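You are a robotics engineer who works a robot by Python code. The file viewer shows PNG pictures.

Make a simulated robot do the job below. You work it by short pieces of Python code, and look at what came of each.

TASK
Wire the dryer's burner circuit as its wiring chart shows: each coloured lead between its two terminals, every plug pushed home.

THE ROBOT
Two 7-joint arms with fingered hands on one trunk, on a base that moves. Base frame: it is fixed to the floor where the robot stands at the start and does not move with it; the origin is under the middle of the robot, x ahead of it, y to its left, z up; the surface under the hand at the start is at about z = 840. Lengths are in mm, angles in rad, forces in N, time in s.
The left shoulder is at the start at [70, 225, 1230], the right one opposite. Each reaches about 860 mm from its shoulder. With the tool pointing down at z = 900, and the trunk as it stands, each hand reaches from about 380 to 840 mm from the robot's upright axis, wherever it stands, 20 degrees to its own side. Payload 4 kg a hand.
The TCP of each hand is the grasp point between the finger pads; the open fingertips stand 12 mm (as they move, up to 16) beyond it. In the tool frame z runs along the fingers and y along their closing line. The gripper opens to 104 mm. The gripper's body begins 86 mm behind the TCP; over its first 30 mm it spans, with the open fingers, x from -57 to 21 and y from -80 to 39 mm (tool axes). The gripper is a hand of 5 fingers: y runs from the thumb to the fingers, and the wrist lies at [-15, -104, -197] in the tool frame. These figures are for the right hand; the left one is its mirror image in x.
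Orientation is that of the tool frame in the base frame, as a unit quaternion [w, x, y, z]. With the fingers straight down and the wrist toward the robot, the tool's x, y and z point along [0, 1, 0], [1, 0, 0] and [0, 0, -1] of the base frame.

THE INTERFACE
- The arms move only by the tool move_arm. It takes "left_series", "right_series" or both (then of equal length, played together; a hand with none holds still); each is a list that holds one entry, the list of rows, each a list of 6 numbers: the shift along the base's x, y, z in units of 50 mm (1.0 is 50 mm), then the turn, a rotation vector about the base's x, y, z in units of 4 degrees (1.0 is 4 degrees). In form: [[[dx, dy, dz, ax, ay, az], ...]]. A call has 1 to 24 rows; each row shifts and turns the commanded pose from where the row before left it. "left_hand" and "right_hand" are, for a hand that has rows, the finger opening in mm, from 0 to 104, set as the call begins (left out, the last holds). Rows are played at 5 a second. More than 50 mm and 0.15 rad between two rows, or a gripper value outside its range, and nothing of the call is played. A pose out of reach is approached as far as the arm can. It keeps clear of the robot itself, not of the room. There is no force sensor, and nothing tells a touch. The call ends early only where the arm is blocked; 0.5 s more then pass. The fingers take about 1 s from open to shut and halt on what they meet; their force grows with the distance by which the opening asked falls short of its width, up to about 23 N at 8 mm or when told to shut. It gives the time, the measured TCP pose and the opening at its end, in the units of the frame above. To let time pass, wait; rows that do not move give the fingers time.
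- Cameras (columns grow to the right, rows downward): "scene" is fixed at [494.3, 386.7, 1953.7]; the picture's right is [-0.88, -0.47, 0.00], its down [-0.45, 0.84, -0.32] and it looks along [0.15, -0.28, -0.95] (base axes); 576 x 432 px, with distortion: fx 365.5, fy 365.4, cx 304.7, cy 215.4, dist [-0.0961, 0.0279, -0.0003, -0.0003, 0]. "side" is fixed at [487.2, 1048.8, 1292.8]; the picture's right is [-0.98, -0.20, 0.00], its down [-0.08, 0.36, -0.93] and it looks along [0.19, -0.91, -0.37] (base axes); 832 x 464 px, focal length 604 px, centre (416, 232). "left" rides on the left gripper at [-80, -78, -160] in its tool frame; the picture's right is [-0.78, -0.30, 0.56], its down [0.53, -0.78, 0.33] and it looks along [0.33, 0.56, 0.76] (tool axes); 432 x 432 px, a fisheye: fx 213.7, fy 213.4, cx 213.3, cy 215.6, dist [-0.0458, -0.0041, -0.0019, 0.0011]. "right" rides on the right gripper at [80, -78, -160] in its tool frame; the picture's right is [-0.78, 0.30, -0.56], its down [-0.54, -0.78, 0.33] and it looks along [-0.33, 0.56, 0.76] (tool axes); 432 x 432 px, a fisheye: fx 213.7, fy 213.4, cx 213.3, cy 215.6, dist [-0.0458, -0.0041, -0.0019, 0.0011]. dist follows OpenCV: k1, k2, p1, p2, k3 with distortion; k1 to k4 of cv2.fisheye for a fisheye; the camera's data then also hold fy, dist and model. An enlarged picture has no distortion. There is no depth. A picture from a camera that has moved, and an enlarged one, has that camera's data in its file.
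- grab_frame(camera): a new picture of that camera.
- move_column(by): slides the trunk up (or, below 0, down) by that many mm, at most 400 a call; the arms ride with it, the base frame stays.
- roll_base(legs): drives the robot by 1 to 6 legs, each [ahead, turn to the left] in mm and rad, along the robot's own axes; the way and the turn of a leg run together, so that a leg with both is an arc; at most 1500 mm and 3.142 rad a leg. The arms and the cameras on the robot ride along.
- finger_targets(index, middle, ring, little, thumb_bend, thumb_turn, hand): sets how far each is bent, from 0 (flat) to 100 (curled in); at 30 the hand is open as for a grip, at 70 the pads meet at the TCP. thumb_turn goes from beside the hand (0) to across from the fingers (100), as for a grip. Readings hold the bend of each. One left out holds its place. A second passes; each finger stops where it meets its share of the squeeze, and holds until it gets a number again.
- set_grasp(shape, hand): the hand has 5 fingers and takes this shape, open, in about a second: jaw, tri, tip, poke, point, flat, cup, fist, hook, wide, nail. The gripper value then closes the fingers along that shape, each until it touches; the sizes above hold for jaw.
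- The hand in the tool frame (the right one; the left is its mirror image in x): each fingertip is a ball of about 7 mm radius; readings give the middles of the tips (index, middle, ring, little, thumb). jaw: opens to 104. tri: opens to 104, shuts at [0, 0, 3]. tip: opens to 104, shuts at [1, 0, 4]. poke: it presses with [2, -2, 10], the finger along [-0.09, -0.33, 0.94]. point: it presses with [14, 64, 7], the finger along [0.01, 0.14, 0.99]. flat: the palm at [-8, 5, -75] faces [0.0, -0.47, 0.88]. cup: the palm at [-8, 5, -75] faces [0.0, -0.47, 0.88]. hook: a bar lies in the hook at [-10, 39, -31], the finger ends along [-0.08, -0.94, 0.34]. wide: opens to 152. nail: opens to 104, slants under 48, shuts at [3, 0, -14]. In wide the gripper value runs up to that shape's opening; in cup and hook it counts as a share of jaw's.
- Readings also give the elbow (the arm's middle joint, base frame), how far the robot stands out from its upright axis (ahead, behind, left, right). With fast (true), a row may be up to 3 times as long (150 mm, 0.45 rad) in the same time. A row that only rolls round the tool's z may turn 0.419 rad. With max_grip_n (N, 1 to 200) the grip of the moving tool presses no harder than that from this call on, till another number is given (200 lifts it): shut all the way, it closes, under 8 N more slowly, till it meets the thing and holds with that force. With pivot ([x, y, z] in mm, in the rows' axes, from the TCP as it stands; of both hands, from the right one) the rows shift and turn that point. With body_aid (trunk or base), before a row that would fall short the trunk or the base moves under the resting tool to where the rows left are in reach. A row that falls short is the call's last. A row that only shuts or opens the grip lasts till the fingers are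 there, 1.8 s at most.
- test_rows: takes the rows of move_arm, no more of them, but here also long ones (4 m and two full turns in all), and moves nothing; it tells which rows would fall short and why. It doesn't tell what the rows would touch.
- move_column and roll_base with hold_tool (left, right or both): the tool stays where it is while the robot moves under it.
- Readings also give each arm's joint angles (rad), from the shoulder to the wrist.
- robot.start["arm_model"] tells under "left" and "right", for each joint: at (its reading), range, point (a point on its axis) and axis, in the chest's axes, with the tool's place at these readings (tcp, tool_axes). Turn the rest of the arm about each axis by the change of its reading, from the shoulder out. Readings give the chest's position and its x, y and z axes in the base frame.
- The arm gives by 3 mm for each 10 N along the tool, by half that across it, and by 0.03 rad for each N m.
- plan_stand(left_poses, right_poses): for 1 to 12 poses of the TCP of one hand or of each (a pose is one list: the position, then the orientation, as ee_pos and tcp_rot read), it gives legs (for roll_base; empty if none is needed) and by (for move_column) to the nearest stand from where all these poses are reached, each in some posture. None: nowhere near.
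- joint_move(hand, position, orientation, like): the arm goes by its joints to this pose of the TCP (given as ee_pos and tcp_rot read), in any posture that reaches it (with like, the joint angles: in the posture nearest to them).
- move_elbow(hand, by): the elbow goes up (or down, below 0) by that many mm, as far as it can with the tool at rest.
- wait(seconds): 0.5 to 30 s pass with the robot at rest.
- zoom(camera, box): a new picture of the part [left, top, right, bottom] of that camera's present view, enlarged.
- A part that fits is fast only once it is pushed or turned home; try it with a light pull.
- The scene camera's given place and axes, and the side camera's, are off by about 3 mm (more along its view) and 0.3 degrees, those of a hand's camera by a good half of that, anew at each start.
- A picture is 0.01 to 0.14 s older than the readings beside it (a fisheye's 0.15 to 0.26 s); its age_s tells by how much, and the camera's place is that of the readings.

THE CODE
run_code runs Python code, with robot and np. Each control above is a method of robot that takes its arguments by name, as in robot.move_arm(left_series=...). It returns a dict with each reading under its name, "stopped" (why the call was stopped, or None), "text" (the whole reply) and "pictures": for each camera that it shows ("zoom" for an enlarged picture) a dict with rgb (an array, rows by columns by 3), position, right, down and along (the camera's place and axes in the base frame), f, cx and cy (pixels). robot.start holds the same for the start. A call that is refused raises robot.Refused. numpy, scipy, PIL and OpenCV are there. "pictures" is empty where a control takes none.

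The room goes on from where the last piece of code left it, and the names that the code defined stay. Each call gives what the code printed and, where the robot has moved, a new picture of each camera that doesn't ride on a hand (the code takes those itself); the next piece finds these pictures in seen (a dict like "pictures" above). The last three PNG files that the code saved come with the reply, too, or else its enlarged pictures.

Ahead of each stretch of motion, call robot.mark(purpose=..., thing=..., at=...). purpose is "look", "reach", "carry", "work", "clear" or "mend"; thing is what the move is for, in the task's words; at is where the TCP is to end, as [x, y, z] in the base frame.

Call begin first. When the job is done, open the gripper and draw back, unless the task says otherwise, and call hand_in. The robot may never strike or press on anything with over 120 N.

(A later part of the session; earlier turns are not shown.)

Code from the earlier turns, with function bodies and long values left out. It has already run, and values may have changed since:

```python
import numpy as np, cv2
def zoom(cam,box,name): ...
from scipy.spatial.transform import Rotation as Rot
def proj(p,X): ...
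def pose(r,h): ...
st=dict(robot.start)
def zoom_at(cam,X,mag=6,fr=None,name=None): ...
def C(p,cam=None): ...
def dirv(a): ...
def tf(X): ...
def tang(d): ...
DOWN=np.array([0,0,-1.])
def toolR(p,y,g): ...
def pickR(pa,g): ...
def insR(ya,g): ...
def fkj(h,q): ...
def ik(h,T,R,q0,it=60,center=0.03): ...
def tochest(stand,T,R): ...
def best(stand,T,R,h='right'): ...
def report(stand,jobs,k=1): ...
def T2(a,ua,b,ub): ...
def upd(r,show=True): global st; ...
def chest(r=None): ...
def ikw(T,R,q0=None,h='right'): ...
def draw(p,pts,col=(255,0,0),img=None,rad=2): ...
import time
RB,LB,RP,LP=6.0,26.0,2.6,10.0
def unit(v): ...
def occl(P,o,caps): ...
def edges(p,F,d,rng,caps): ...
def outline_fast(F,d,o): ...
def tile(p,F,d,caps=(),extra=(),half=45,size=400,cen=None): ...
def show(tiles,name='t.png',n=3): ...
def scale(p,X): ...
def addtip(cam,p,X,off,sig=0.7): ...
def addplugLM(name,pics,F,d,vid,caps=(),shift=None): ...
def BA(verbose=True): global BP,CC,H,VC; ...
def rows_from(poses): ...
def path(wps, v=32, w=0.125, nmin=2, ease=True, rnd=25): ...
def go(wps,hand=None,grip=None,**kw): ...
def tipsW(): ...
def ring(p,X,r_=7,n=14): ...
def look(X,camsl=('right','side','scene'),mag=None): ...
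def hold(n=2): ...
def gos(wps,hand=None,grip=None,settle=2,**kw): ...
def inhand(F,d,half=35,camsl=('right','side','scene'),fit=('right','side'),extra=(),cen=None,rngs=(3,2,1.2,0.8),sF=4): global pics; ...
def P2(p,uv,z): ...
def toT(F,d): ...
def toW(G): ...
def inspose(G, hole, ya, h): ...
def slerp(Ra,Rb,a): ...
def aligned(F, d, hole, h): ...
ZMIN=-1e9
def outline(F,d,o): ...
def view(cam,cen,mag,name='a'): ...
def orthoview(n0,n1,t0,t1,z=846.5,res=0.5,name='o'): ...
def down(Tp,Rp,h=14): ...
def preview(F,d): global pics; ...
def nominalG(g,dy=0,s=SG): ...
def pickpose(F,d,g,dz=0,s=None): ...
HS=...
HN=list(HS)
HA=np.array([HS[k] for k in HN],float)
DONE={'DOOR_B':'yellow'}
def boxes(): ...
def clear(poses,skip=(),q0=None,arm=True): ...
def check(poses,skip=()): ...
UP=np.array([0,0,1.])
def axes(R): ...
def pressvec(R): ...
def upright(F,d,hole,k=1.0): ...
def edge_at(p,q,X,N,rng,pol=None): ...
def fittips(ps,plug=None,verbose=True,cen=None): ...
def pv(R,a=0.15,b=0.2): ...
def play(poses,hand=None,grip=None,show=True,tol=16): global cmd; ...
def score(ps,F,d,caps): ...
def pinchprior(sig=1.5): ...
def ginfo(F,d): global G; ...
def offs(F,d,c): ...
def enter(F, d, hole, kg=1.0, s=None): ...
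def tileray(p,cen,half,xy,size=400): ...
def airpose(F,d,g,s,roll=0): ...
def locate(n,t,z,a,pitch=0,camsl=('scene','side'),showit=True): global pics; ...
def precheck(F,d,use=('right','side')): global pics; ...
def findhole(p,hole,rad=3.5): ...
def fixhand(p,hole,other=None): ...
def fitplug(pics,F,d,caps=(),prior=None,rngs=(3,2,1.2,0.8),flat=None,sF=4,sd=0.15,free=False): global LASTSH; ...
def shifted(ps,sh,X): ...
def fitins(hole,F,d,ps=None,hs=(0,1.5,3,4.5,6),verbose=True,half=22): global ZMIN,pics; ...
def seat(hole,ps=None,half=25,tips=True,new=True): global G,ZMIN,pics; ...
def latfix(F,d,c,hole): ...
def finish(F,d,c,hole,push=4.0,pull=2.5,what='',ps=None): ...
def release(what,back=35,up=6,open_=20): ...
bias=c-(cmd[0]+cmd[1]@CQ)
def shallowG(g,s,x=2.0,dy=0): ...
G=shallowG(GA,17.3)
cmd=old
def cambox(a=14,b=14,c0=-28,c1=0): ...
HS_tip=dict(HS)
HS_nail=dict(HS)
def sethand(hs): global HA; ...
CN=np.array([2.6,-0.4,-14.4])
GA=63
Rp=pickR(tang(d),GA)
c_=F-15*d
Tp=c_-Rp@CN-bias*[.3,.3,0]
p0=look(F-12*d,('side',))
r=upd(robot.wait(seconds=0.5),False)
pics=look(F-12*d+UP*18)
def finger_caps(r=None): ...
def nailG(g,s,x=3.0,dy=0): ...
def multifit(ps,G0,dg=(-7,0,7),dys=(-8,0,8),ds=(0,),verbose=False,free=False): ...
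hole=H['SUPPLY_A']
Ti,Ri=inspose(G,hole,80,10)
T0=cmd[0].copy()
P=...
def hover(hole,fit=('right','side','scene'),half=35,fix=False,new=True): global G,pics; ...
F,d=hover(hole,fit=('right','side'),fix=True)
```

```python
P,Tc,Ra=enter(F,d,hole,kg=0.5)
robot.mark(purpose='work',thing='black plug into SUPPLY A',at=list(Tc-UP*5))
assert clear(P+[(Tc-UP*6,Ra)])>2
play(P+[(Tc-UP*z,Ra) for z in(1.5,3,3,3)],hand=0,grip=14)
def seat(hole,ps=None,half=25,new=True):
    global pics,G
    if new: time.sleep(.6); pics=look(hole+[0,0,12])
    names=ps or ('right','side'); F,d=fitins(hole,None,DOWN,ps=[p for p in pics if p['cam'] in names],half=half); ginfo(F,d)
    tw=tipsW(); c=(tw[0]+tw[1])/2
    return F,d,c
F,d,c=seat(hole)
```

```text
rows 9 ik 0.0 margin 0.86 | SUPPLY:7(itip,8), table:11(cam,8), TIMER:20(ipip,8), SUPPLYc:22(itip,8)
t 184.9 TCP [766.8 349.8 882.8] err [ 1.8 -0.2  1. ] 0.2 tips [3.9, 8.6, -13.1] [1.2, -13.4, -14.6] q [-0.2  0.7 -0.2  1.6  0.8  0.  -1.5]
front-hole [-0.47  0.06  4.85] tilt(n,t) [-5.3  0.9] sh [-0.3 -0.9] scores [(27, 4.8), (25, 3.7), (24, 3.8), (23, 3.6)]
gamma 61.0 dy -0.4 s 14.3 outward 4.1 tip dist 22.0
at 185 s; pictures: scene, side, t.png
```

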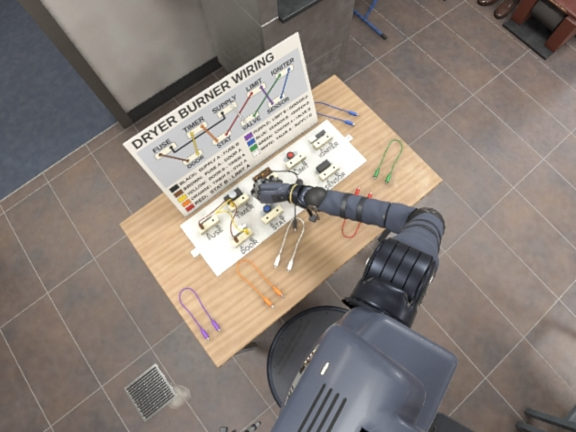

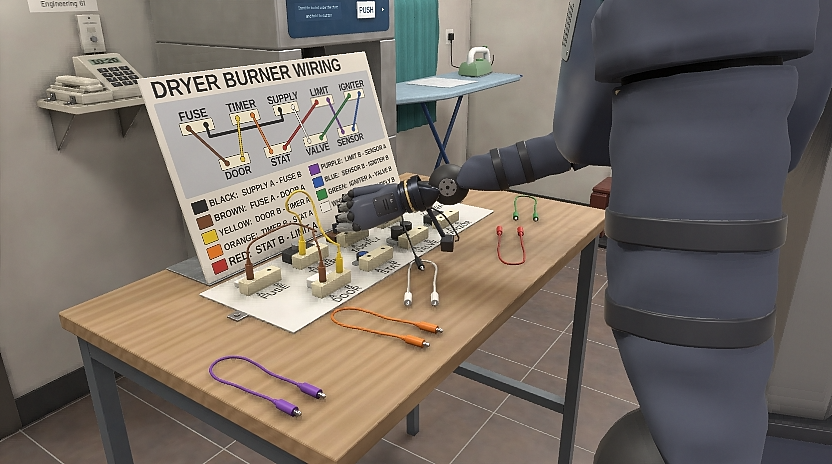

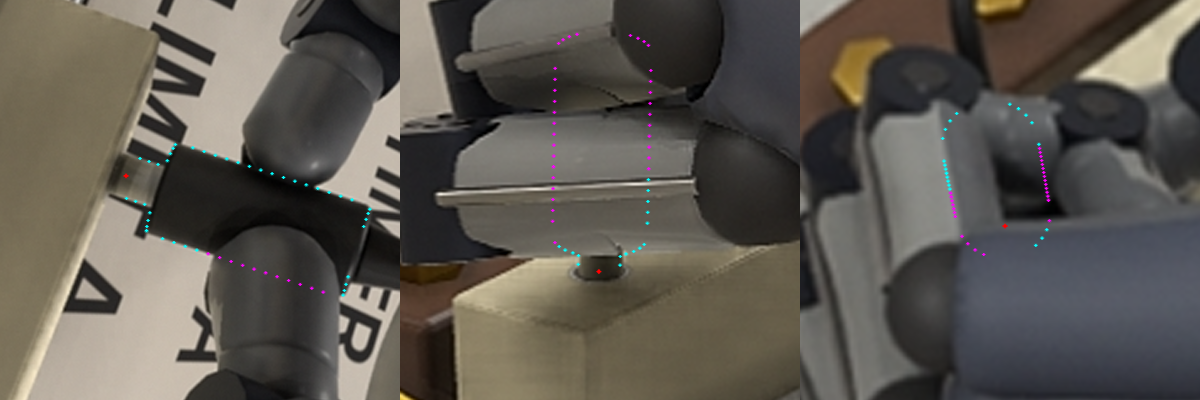

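```python
T1=cmd[0]+dirv(0)*0.8+dirv(-90)*0.5
play([(T1-UP*z,Ra) for z in(0,1.7,3.4,5,6.5,8,8,8)],hand=0,grip=17)
F,d,c=seat(hole)
```

```text
t 186.7 TCP [767.5 348.3 878.8] err [ 1.8 -1.3  5. ] 0.1 tips [3.9, 8.6, -13.1] [1.4, -11.7, -16.0] q [-0.2  0.7 -0.2  1.6  0.8  0.  -1.5]
front-hole [ 0.09  0.01 -1.01] tilt(n,t) [-4.7 -0.2] sh [1.3 2.3] scores [(21, -1.0), (21, -1.0), (18, 8.4), (16, 7.7)]
gamma 61.8 dy 0.6 s 16.2 outward 4.4 tip dist 20.3
at 187 s; pictures: scene, side, t.png
```

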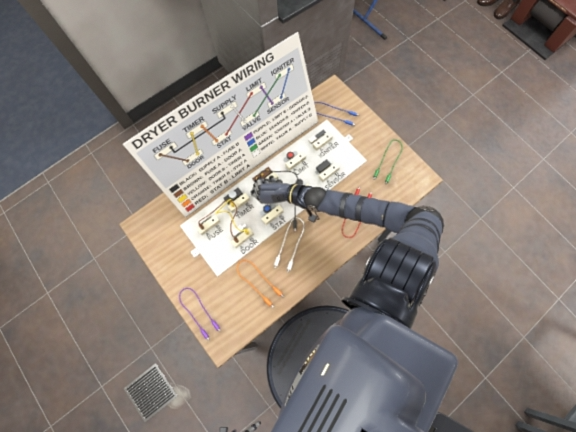

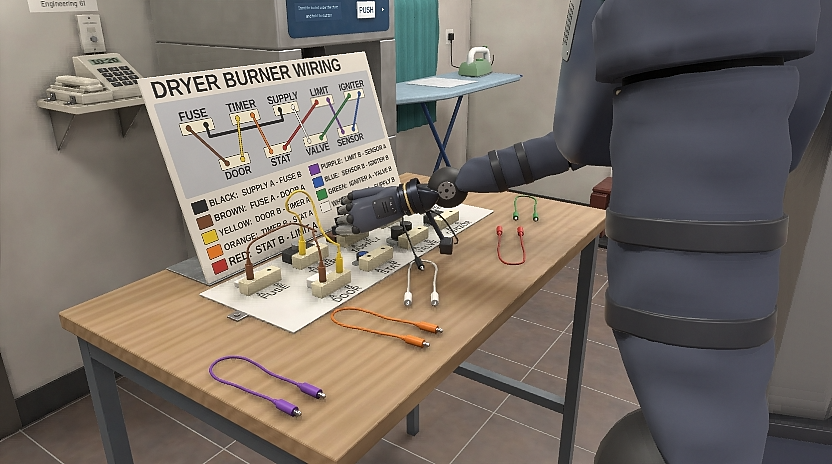

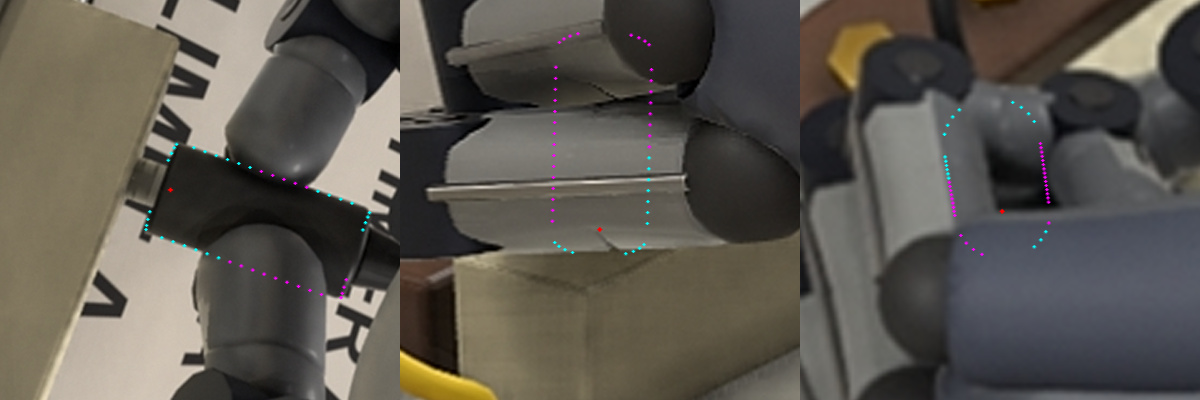

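```python
T1=cmd[0]+dirv(0)*2.0
play([(T1+UP*1,Ra),(T1+UP*1,Ra)]+[(T1-UP*z,Ra) for z in(0,1.5,3,3,3)],hand=0,grip=23)
time.sleep(.6); pics=look(hole+UP*10)
p=zoom_at('right',hole+UP*8,mag=6); show([tile(p,None,None,cen=hole+UP*10,half=22),tile(pics[1],None,None,cen=hole+UP*10,extra=[hole,hole+UP*13],half=25)])
```

```text
t 188.2 TCP [770.1 348.4 876.8] err [ 2.3 -1.2  6. ] 0.2 tips [3.9, 8.6, -13.1] [1.2, -11.9, -14.9] q [-0.2  0.7 -0.2  1.6  0.8  0.  -1.4]
at 188 s; pictures: scene, side, t.png
```

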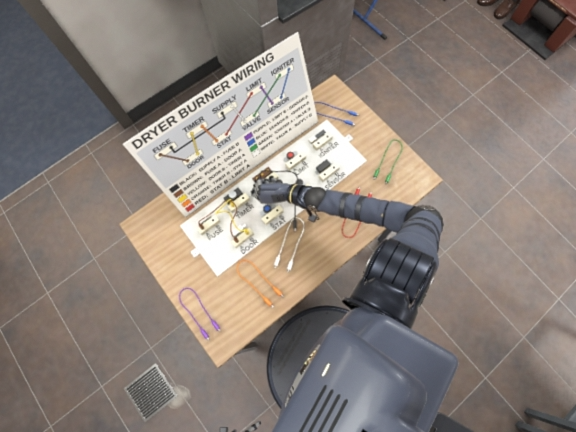

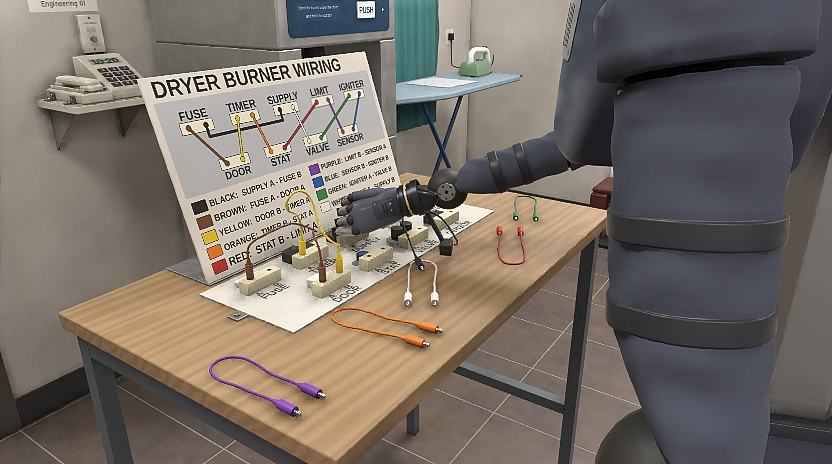

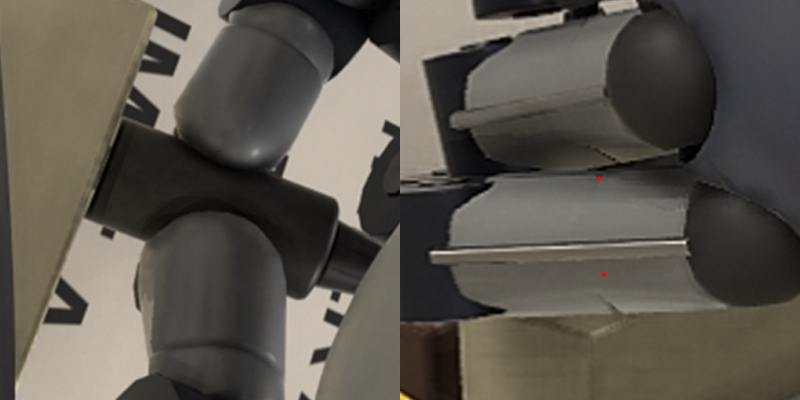

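```python
T1=cmd[0].copy()
play([(T1-UP*z,Ra) for z in(1.3,2.6,2.6,2.6)])
time.sleep(.6)
def gapview(hole,half=14):
    p=zoom_at('right',hole+UP*5,mag=6); q=C(p); print('cam above block top',round(q['position'][2]-hole[2],1))
    # turn the picture so that up is up
    u=proj(q,hole+UP*10)-proj(q,hole); ang=np.degrees(np.arctan2(u[0],-u[1]))
    img=tile(p,None,None,cen=hole+UP*6,half=half*1.42,size=568); M=cv2.getRotationMatrix2D((284,284),ang,1); img=cv2.warpAffine(img,M,(568,568),flags=cv2.INTER_CUBIC)[84:484,84:484]
    return np.clip(255*(img/255.)**0.7,0,255).astype(np.uint8)
show([gapview(hole)])
```

```text
t 189.1 TCP [770.1 348.4 876.7] err [ 2.3 -1.2  8.5] 0.3 tips [3.9, 8.6, -13.1] [1.2, -11.9, -14.9] q [-0.2  0.7 -0.2  1.6  0.8  0.  -1.4]
cam above block top -1.1
at 189 s; pictures: scene, side, t.png
```

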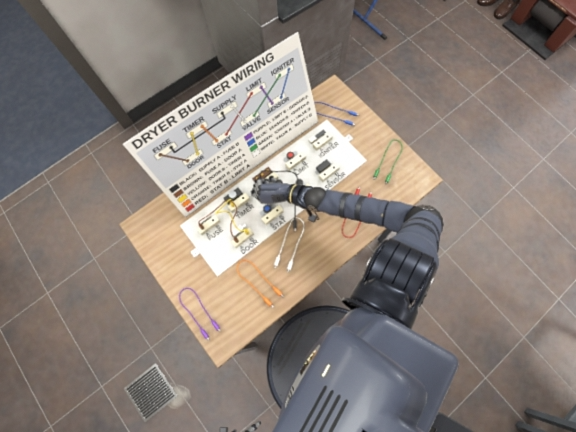

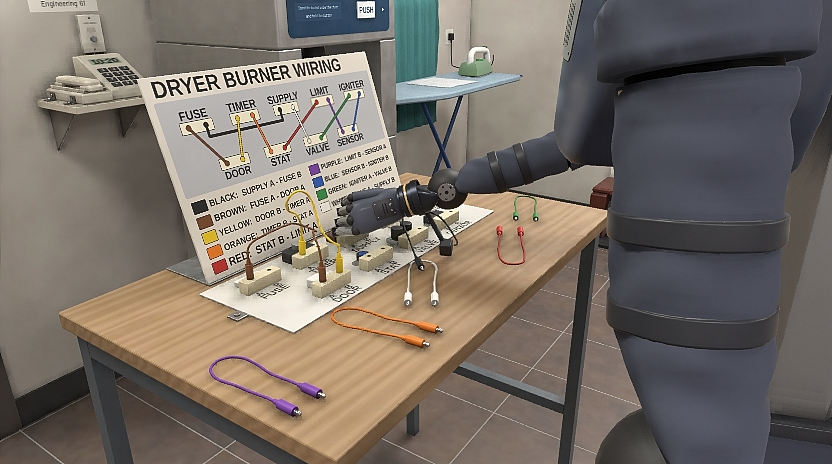

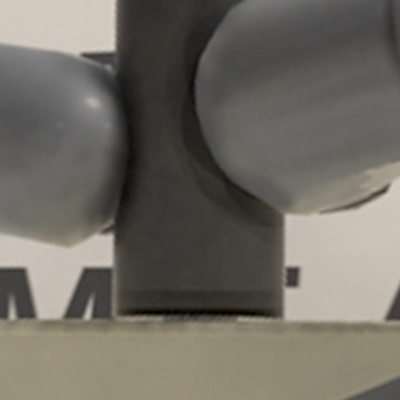

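```python
def pull(what,extra=2.5,grip=12,lat=0):
    T,R=pose(st,'right'); defl=(T-cmd[0])[2]; T1=cmd[0].copy(); up=defl+0.8+extra; Ra=cmd[1]
    robot.mark(purpose='work',thing='light pull on '+what,at=list(T1+UP*up))
    play([(T1+(UP*up+lat)*a,Ra) for a in(.35,.7,1,1,1)],hand=0,grip=grip); time.sleep(.6)
pull('black plug in SUPPLY A')
show([gapview(hole)]); DONE['SUPPLY_A']='black'
zoom('side',[350,185,500,310],'a'); orthoview(480,820,240,620)
```

```text
t 190.6 TCP [770.5 348.2 881.6] err [ 2.7 -1.3  1.6] 0.2 tips [5.4, 8.3, -12.7] [4.9, -12.7, -14.6] q [-0.2  0.7 -0.2  1.6  0.8  0.  -1.4]
cam above block top 5.6
at 191 s; pictures: scene, side, t.png, a.png, o.png
```

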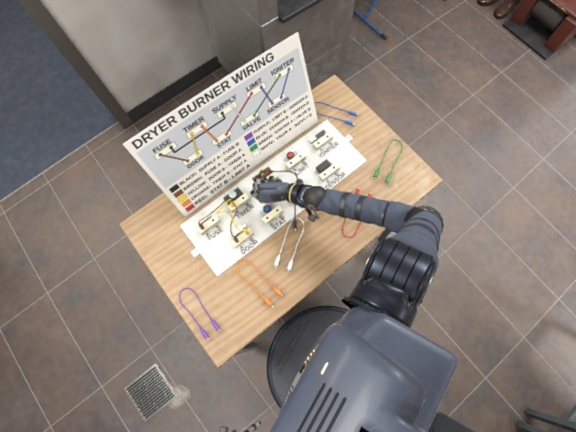

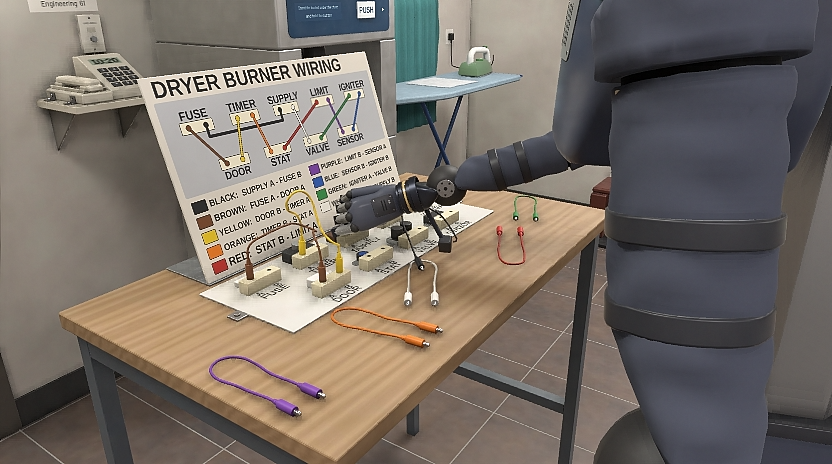

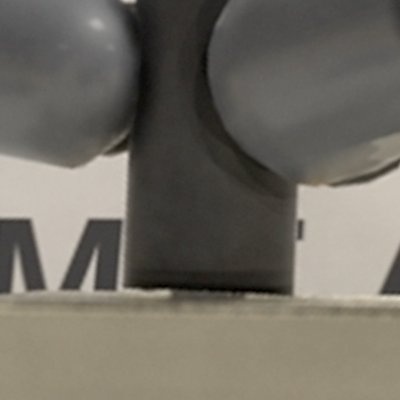

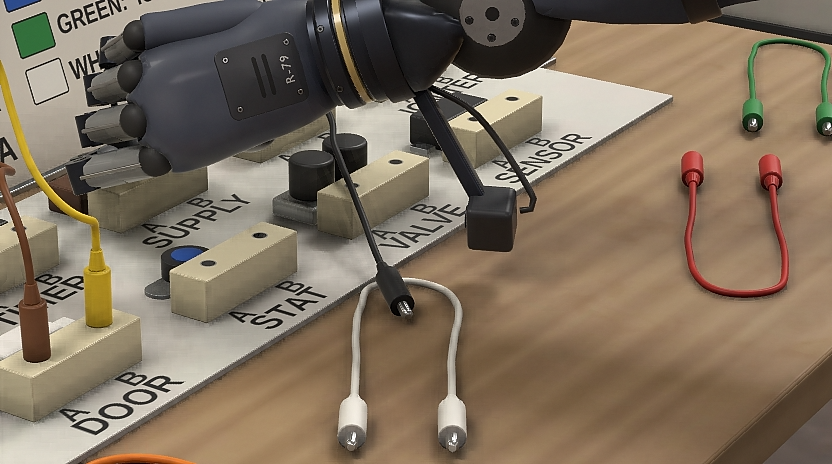

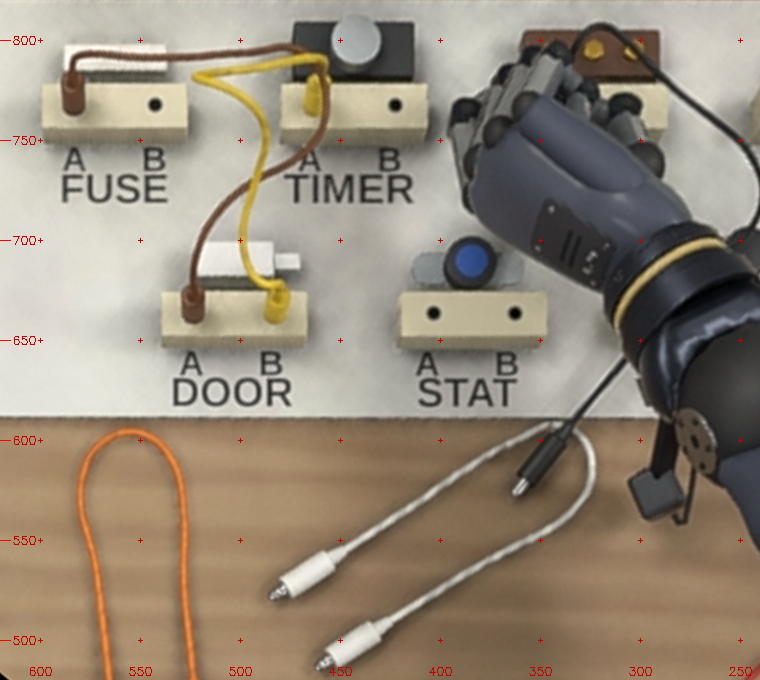

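```python
F,d=locate(581,356,848,141,-15)
Tr=release('black plug in SUPPLY A',back=40,up=10,open_=24)
GA=50; SS=18; Tp,Rp=airpose(F,d,GA,SS); print('pinch z',tf(F-SS*d))
robot.mark(purpose='reach',thing='black lead, second plug',at=list(Tp))
P=path([(Tr,cmd[1]),(Tp+UP*105+dirv(0)*25,slerp(cmd[1],Rp,.75))],v=30,w=0.135)
assert check(P,skip=['plug SUPPLY_A'])>0
play(P); r=upd(robot.set_grasp(shape='tip',hand='right'),False); sethand(HS_tip); time.sleep(.5)
F,d=locate(*tf(F),tang(d),np.degrees(np.arcsin(d[2])))
pics=[zoom_at('side',H['SUPPLY_A']+UP*12)]; fitins(H['SUPPLY_A'],None,DOWN,ps=pics)
zoom('side',[225,170,425,310],'a')
```

```text
plug F [579.4 358.  847.1] ang 140.4 pitch -9.5 score 58
t 191.5 TCP [772.4 347.9 883.8] err [ 3.  -0.8  2.2] 0.2 tips [6.6, 17.1, -13.8] [4.7, -20.8, -14.1] q [-0.2  0.7 -0.2  1.6  0.8  0.  -1.4]
pinch z [593.06 346.69 850.07]
rows 13 ik 0.0 margin 0.47 | SUPPLY:20(itip,0), table:23(cam,0), TIMER:30(idip,0), VALVEc:30(tmcp,0)
t 194.7 TCP [622.5 344.1 959.7] err [ 2.6 -1.5  1.5] 0.2 tips [1.7, 19.6, -13.1] [2.0, -20.2, -13.2] q [-0.4  0.7  0.4  2.   1.3 -1.2 -0.6]
plug F [579.4 358.2 847.3] ang 140.1 pitch -9.4 score 61
front-hole [ 0.   -0.01  0.48] tilt(n,t) [1.7 1.1] sh [0. 0.] scores [(35, 0.5), (35, 0.4), (35, 0.4), (34, 0.5)]
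at 202 s; pictures: scene, side, l.png, t.png, a.png
```

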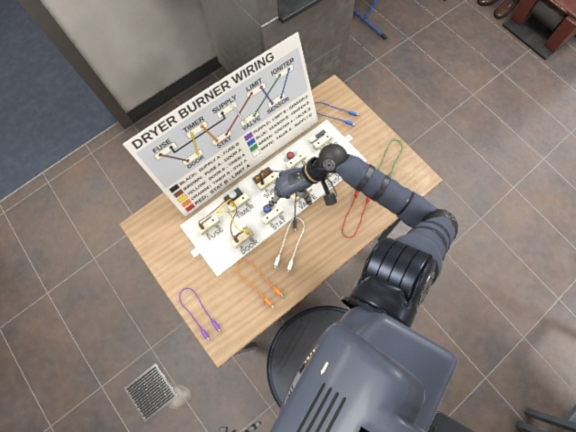

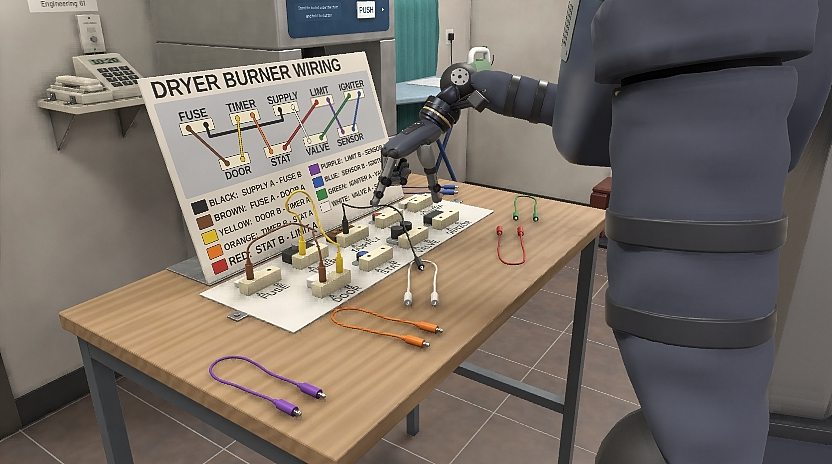

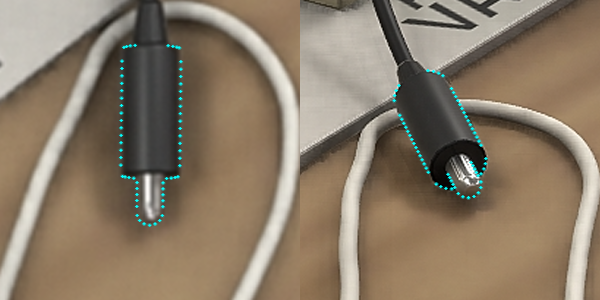

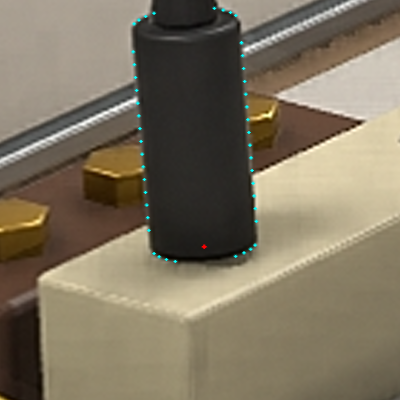

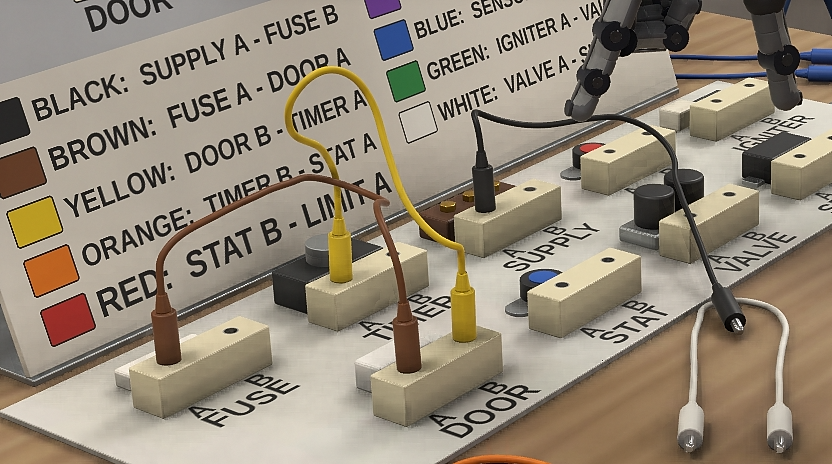

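```python
def audit(keys=None,camsl=('side','scene')):
    global pics,ZMIN
    tl=[]
    for k in keys or DONE:
        print(k,end=' '); pics=[zoom_at(c,H[k]+UP*12) for c in camsl]; F,d=fitins(H[k],None,DOWN,ps=pics,hs=(0,1.3),verbose=False)
        ZMIN=H[k][2]+.8; tl.append(tile(pics[0],F,d,extra=[H[k]],half=18,size=240,cen=H[k]+UP*11)); ZMIN=-1e9
    show(tl,n=min(6,len(tl)))
audit()
```

```text
DOOR_B front-hole [ 0.02 -0.08 -0.02] tilt(n,t) [-0.5 -0.9] sh [0. 0.] scores [(78, -0.0), (77, -0.0)]
FUSE_A front-hole [ 0.24 -0.31 -0.39] tilt(n,t) [ 0.6 -0.6] sh [0. 0.] scores [(79, -0.4), (78, -0.4)]
TIMER_A front-hole [-0.08 -0.15 -0.26] tilt(n,t) [-1.3 -1.5] sh [0. 0.] scores [(71, -0.3), (70, -0.3)]
DOOR_A front-hole [ 0.06  0.04 -0.22] tilt(n,t) [0.3 1.5] sh [0. 0.] scores [(84, -0.2), (84, -0.2)]
SUPPLY_A front-hole [ 0.28 -0.34  0.16] tilt(n,t) [ 3.3 -0.7] sh [0. 0.] scores [(65, 0.2), (65, 0.2)]
at 214 s; pictures: t.png
```

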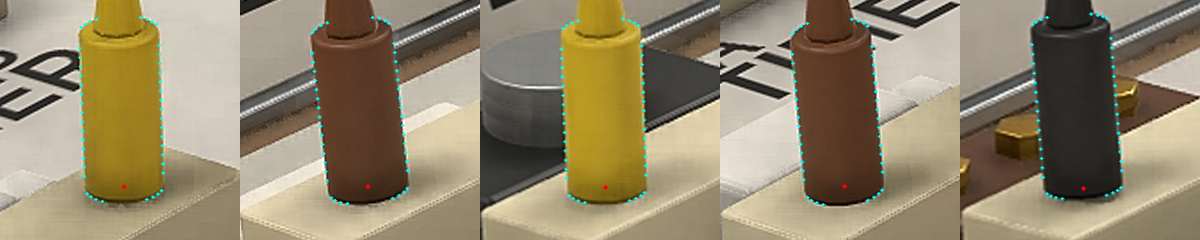

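```python
F,d=locate(579.4,358.2,847.3,140,-9.4,showit=False)
GA=52; SS=19; Tp,Rp=airpose(F,d,GA,SS,roll=-6); Tp=Tp-UP*1.0-dirv(0)*1.8+dirv(90)*0.8
P=path([(Tp+UP*45,Rp),(Tp+UP*14,Rp)],v=20)+down(Tp,Rp)+[(Tp,Rp)]
assert check(P)>0
play(P,hand=20); time.sleep(.6)
F,d,c=precheck(F,d,use=('side','scene'))
```

```text
plug F [579.5 358.1 847.3] ang 140.0 pitch -9.4 score 61
rows 11 ik 0.0 margin 0.57 | STAT:-2(rpip,9), VALVE:3(ldip,9), table:13(tip,9), STATc:25(rpip,9)
Traceback (most recent call last):
  File "code108", line 5, in <module>
    assert check(P)>0
           ^^^^^^^^^^
AssertionError
at 219 s; pictures: scene, side, 546_zoom.png, 547_zoom.png
```

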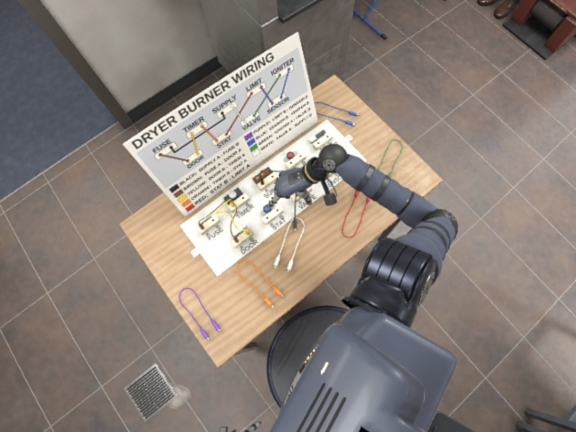

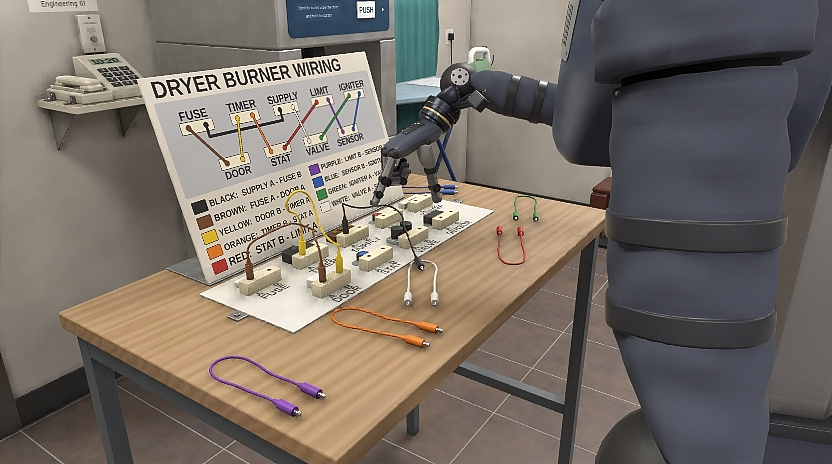

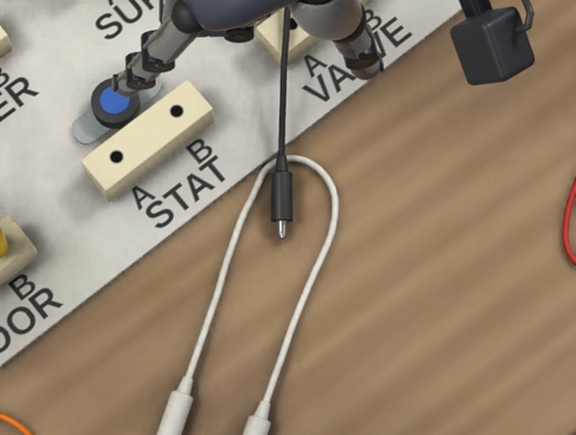

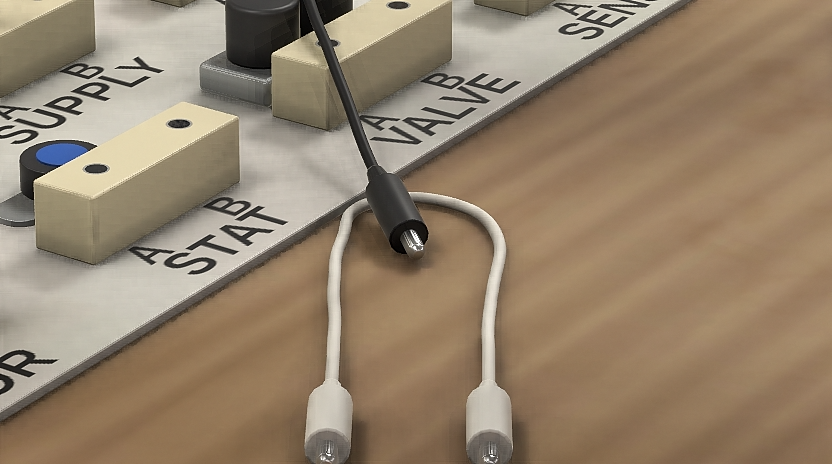

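```python
import inspect, time
names=[k for k,v in globals().items() if callable(v) and getattr(v,'__module__',None) in ('__main__',None,'builtins') and not k.startswith('_')]
print(names)
print(DONE.keys() if hasattr(DONE,'keys') else DONE)
print(tf(cmd[0]))
```

```text
['save', 'zoom', 'camR', 'ray', 'proj', 'onz', 'tri', 'dark', 'clen', 'ortho', 'Rq', 'qR', 'pose', 'frame', 'zoom_at', 'blob', 'holes', 'corr', 'BA', 'C', 'fk', 'dirv', 'tf', 'bf', 'tang', 'toolR', 'pickR', 'insR', 'fkj', 'ik', 'tochest', 'best', 'report', 'T2', 'upd', 'chest', 'ikw', 'draw', 'unit', 'outline', 'finger_caps', 'occl', 'edges', 'fitplug', 'outline_fast', 'tile', 'show', 'scale', 'addtip', 'addplugLM', 'rows_from', 'path', 'play', 'go', 'pickpose', 'tipsW', 'ring', 'look', 'hold', 'gos', 'inhand', 'P2', 'toT', 'toW', 'inspose', 'check', 'slerp', 'aligned', 'fitins', 'view', 'orthoview', 'locate', 'down', 'preview', 'nominalG', 'hover', 'boxes', 'clear', 'axes', 'pressvec', 'enter', 'seat', 'upright', 'edge_at', 'fittips', 'pv', 'score', 'pinchprior', 'multifit', 'ginfo', 'offs', 'tileray', 'airpose', 'latfix', 'finish', 'precheck', 'fixhand', 'findhole', 'shifted', 'release', 'shallowG', 'cambox', 'sethand', 'nailG', 'gapview', 'pull', 'audit']
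dict_keys(['DOOR_B', 'FUSE_A', 'TIMER_A', 'DOOR_A', 'SUPPLY_A'])
[619.93 345.53 958.2 ]
at 219 s; pictures: none, as the robot has not moved
```

```python
print(tf(F),tang(d),d)
orthoview(400,850,-120,800)
```

```text
[579.45 358.13 847.26] 139.98174350801423 [-0.46  0.87 -0.16]
at 221 s; pictures: o.png
```

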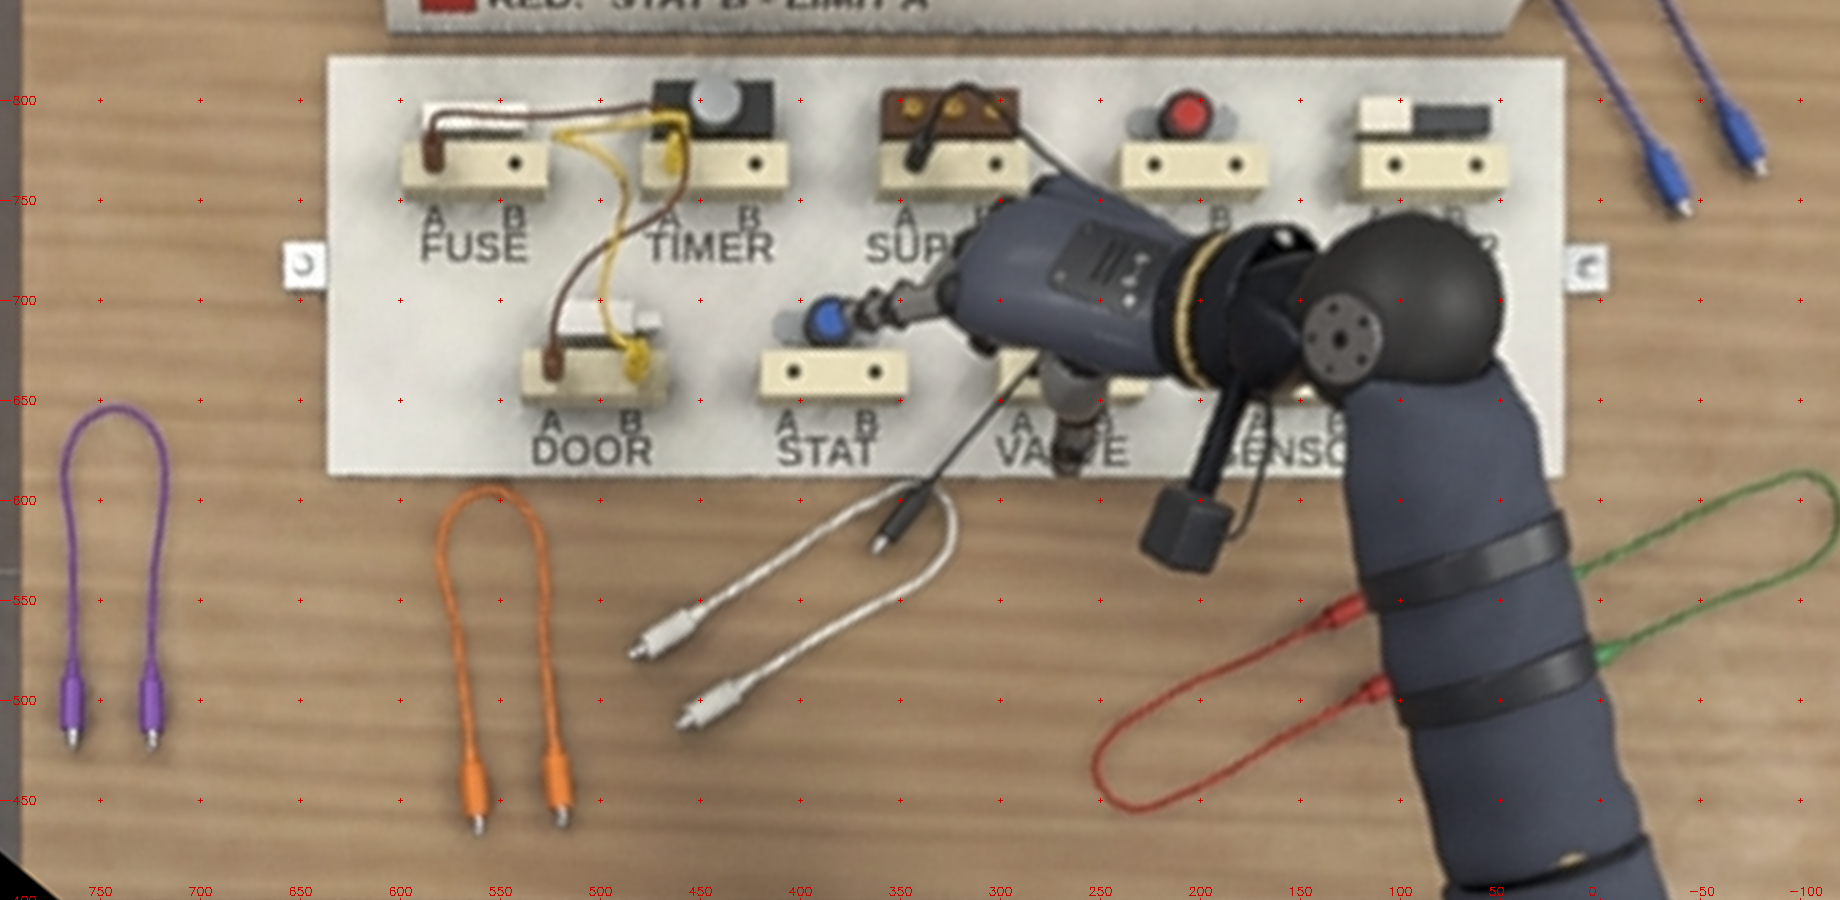

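```python
F,d=locate(579.5,358.1,847.3,140,-9.4)
for g in (52,56,60,63):
  for s in (15,17,19):
    for roll in (-6,0):
        Tp,Rp=airpose(F,d,g,s,roll); print(g,s,roll,end=' '); clear([(Tp,Rp)])
```

```text
plug F [579.5 358.1 847.3] ang 140.1 pitch -9.5 score 61
52 15 -6 rows 1 ik 0.0 margin 0.83 | STAT:-2(rpip,0), VALVE:5(ldip,0), table:13(tip,0), STATc:25(lpip,0)
52 15 0 rows 1 ik 0.0 margin 0.84 | STAT:-5(rpip,0), VALVE:5(ldip,0), table:15(idip,0), STATc:23(rpip,0)
52 17 -6 rows 1 ik 0.0 margin 0.82 | STAT:-2(rpip,0), VALVE:4(ldip,0), table:14(tip,0), STATc:24(rpip,0)
52 17 0 rows 1 ik 0.0 margin 0.84 | STAT:-5(rpip,0), VALVE:4(ldip,0), table:15(idip,0), STATc:22(rpip,0)
52 19 -6 rows 1 ik 0.0 margin 0.82 | STAT:-1(rpip,0), VALVE:2(ldip,0), table:14(tip,0), STATc:24(rpip,0)
52 19 0 rows 1 ik 0.0 margin 0.84 | STAT:-4(rpip,0), VALVE:2(ldip,0), table:16(idip,0), STATc:21(rpip,0)
56 15 -6 rows 1 ik 0.0 margin 0.82 | STAT:1(rpip,0), VALVE:9(ldip,0), table:14(tip,0), STATc:27(lpip,0)
56 15 0 rows 1 ik 0.0 margin 0.83 | STAT:-3(rpip,0), VALVE:9(ldip,0), table:15(idip,0), STATc:24(lpip,0)
56 17 -6 rows 1 ik 0.0 margin 0.82 | STAT:1(rpip,0), VALVE:8(ldip,0), table:14(tip,0), STATc:26(rpip,0)
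56 17 0 rows 1 ik 0.0 margin 0.84 | STAT:-3(rpip,0), VALVE:8(ldip,0), table:16(idip,0), STATc:24(rpip,0)
56 19 -6 rows 1 ik 0.0 margin 0.82 | STAT:1(rpip,0), VALVE:7(ldip,0), table:15(tip,0), STATc:26(rpip,0)
56 19 0 rows 1 ik 0.0 margin 0.84 | STAT:-2(rpip,0), VALVE:6(ldip,0), table:16(idip,0), STATc:23(rpip,0)
60 15 -6 rows 1 ik 0.0 margin 0.78 | STAT:4(rpip,0), VALVE:13(ldip,0), table:14(tip,0), STATc:29(lpip,0)
60 15 0 rows 1 ik 0.0 margin 0.81 | STAT:0(rpip,0), VALVE:13(ldip,0), table:16(idip,0), STATc:26(lpip,0)
60 17 -6 rows 1 ik 0.0 margin 0.79 | STAT:4(rpip,0), VALVE:12(ldip,0), table:15(tip,0), STATc:29(rpip,0)
60 17 0 rows 1 ik 0.0 margin 0.81 | STAT:-0(rpip,0), VALVE:12(ldip,0), table:16(idip,0), STATc:25(rpip,0)
60 19 -6 rows 1 ik 0.0 margin 0.79 | STAT:4(rpip,0), VALVE:11(ldip,0), table:15(tip,0), STATc:28(rpip,0)
60 19 0 rows 1 ik 0.0 margin 0.81 | STAT:-0(rpip,0), VALVE:11(ldip,0), table:16(idip,0), STATc:25(rpip,0)
63 15 -6 rows 1 ik 0.0 margin 0.76 | STAT:6(rpip,0), table:15(tip,0), VALVE:16(ldip,0), STATc:31(lpip,0)
63 15 0 rows 1 ik 0.0 margin 0.78 | STAT:2(rpip,0), table:16(idip,0), VALVE:16(ldip,0), STATc:28(lpip,0)
63 17 -6 rows 1 ik 0.0 margin 0.77 | STAT:6(rpip,0), table:15(tip,0), VALVE:15(ldip,0), STATc:30(rpip,0)
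63 17 0 rows 1 ik 0.0 margin 0.78 | STAT:2(rpip,0), VALVE:15(ldip,0), table:16(idip,0), STATc:27(rpip,0)
63 19 -6 rows 1 ik 0.0 margin 0.77 | STAT:6(rpip,0), VALVE:14(ldip,0), table:15(tip,0), STATc:30(rpip,0)
63 19 0 rows 1 ik 0.0 margin 0.79 | STAT:2(rpip,0), VALVE:14(ldip,0), table:16(idip,0), STATc:26(rpip,0)
at 223 s; pictures: l.png
```

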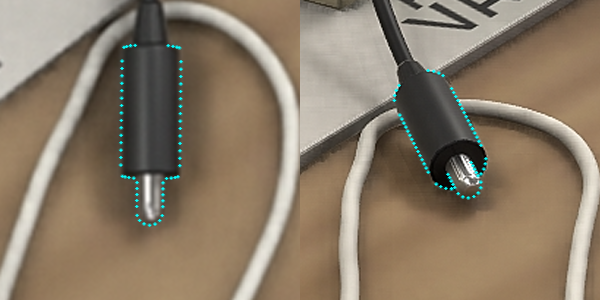

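```python
Tp,Rp=airpose(F,d,57,17,-7)
print(tf(Tp), np.degrees(Rot.from_matrix(Rp@cmd[1].T).as_rotvec()).round())
P=path([(Tp+UP*45-dirv(0)*4,slerp(cmd[1],Rp,.9)),(Tp+UP*12,Rp)],v=26)
c=check(P); assert c>3
robot.mark(purpose='reach',thing='second plug of the black lead',at=list(Tp))
play(P+[P[-1]]*2,hand=20,grip=12); time.sleep(.6)
F,d,c=precheck(F,d,use=('right','side'))
```

```text
[593.66 346.15 853.44] [15.  7. -4.]
rows 6 ik 0.0 margin 0.56 | STAT:14(rpip,5), VALVE:19(ldip,5), table:26(tip,5), VALVEc:33(lpip,5)
t 227.5 TCP [597.3 346.8 866.9] err [3.6 0.6 1.5] 0.1 tips [1.0, 14.3, 3.2] [-0.1, -15.6, 2.3] q [-0.3  0.6  0.3  1.6  1.5 -1.2 -0.8]
plug [579.4 358.  847. ] 140.3 -8.7 [33, 63] 0.06
tip shift [-2.2 -1.3  0.9] [-1.7 -0.8] edges 46
outward 15.3 y -1.9 s 21.1
at 227 s; pictures: scene, side, t.png
```

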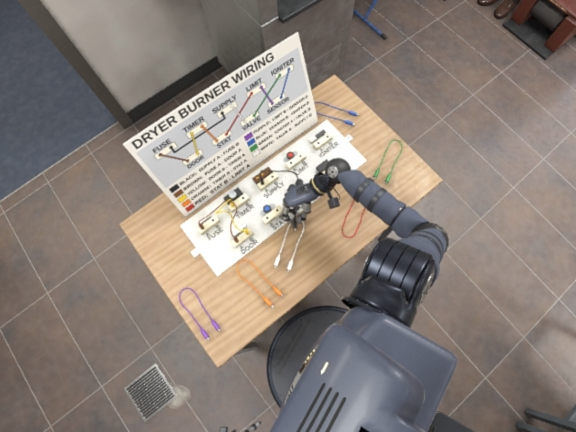

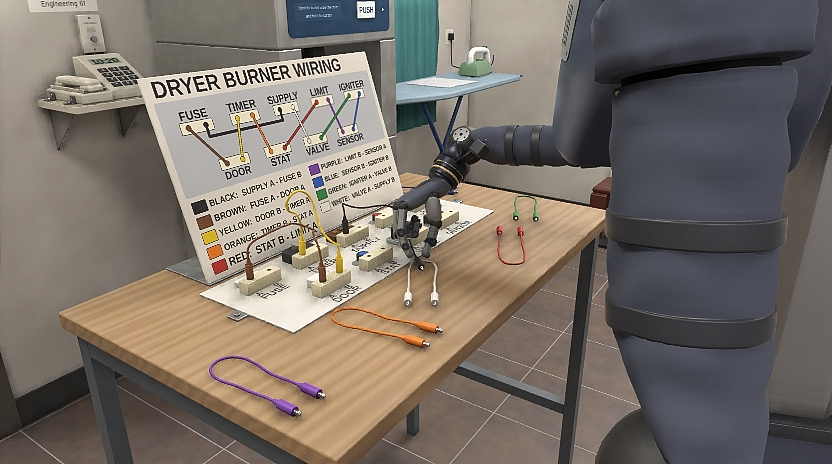

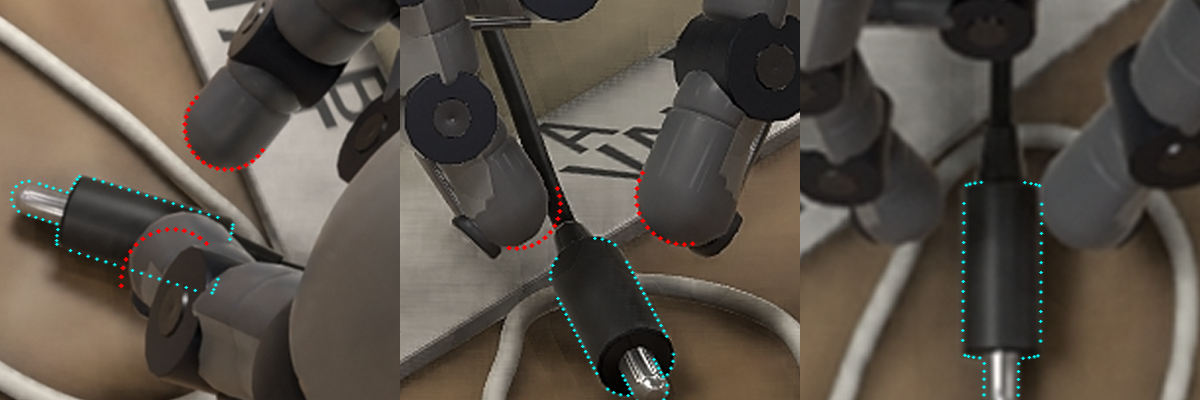

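```python
r=upd(robot.wait(seconds=0.5)); print(r['right_fingertips'], tf(pose(r,'right')[0]-cmd[0]).round(1))
F,d,c=precheck(F,d,use=('right','side'))
```

```text
t 228.0 stop None TCP [597.1 346.8 867. ] gap 20.1 q [-0.33  0.59  0.29  1.64  1.48 -1.21 -0.84] elb [ 284.  158. 1074.] chest z 1338.7
[[-0.2, 17.0, 4.2], [-8.7, -3.6, -46.9], [-25.3, -7.4, -56.3], [-35.9, -8.1, -61.8], [0.5, -18.4, 2.8]] [3.5 0.7 1.6]
plug [579.4 358.1 847.2] 140.7 -9.2 [38, 62] 0.06
tip shift [-1.1 -0.2  1.4] [-1.2 -0.2] edges 59
outward 14.5 y -3.1 s 21.3
at 228 s; pictures: scene, side, t.png
```

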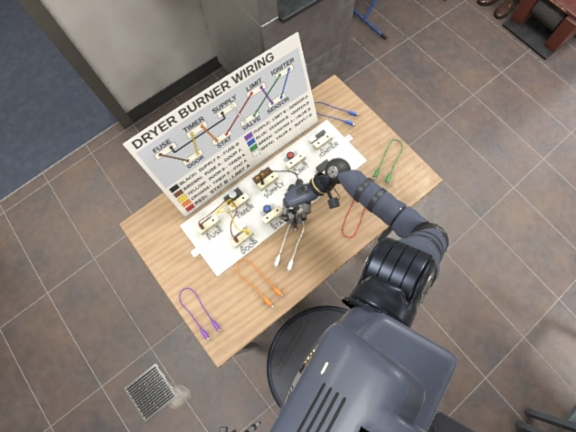

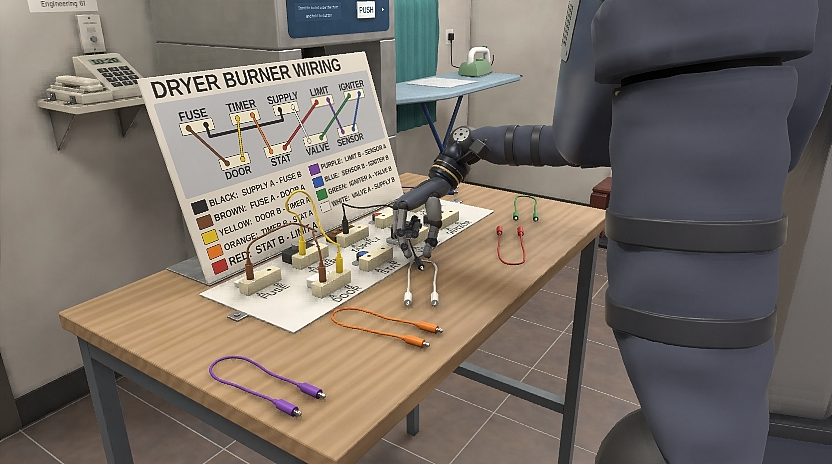

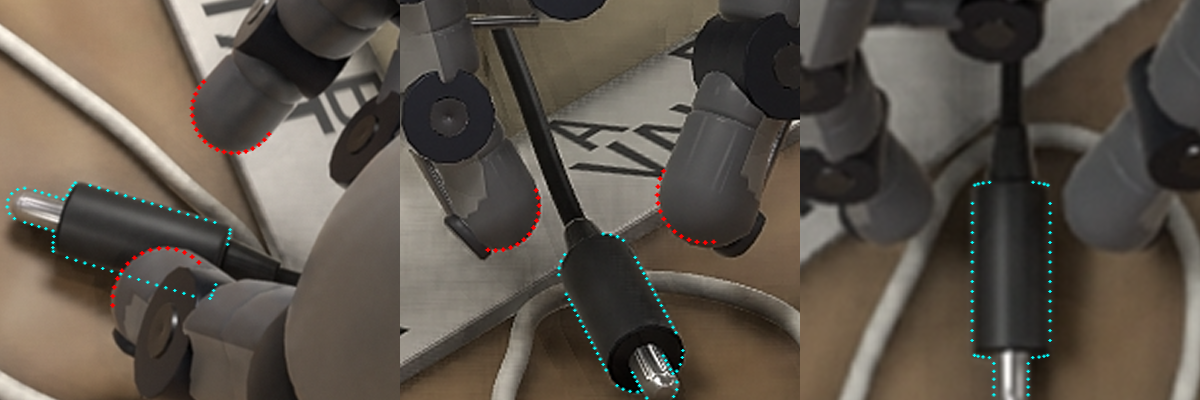

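```python
T,R=pose(st,'right'); X=T+R@np.array([-20,20,-35])
ps=look(X,('side','scene'))
ex=[T+R@HA[HN.index(k),:3] for k in('mpip','rpip','lpip','mdip','rdip','ldip')]
show([tile(p,None,None,extra=ex,half=55,size=600,cen=X) for p in ps])
```

```text
at 228 s; pictures: t.png
```

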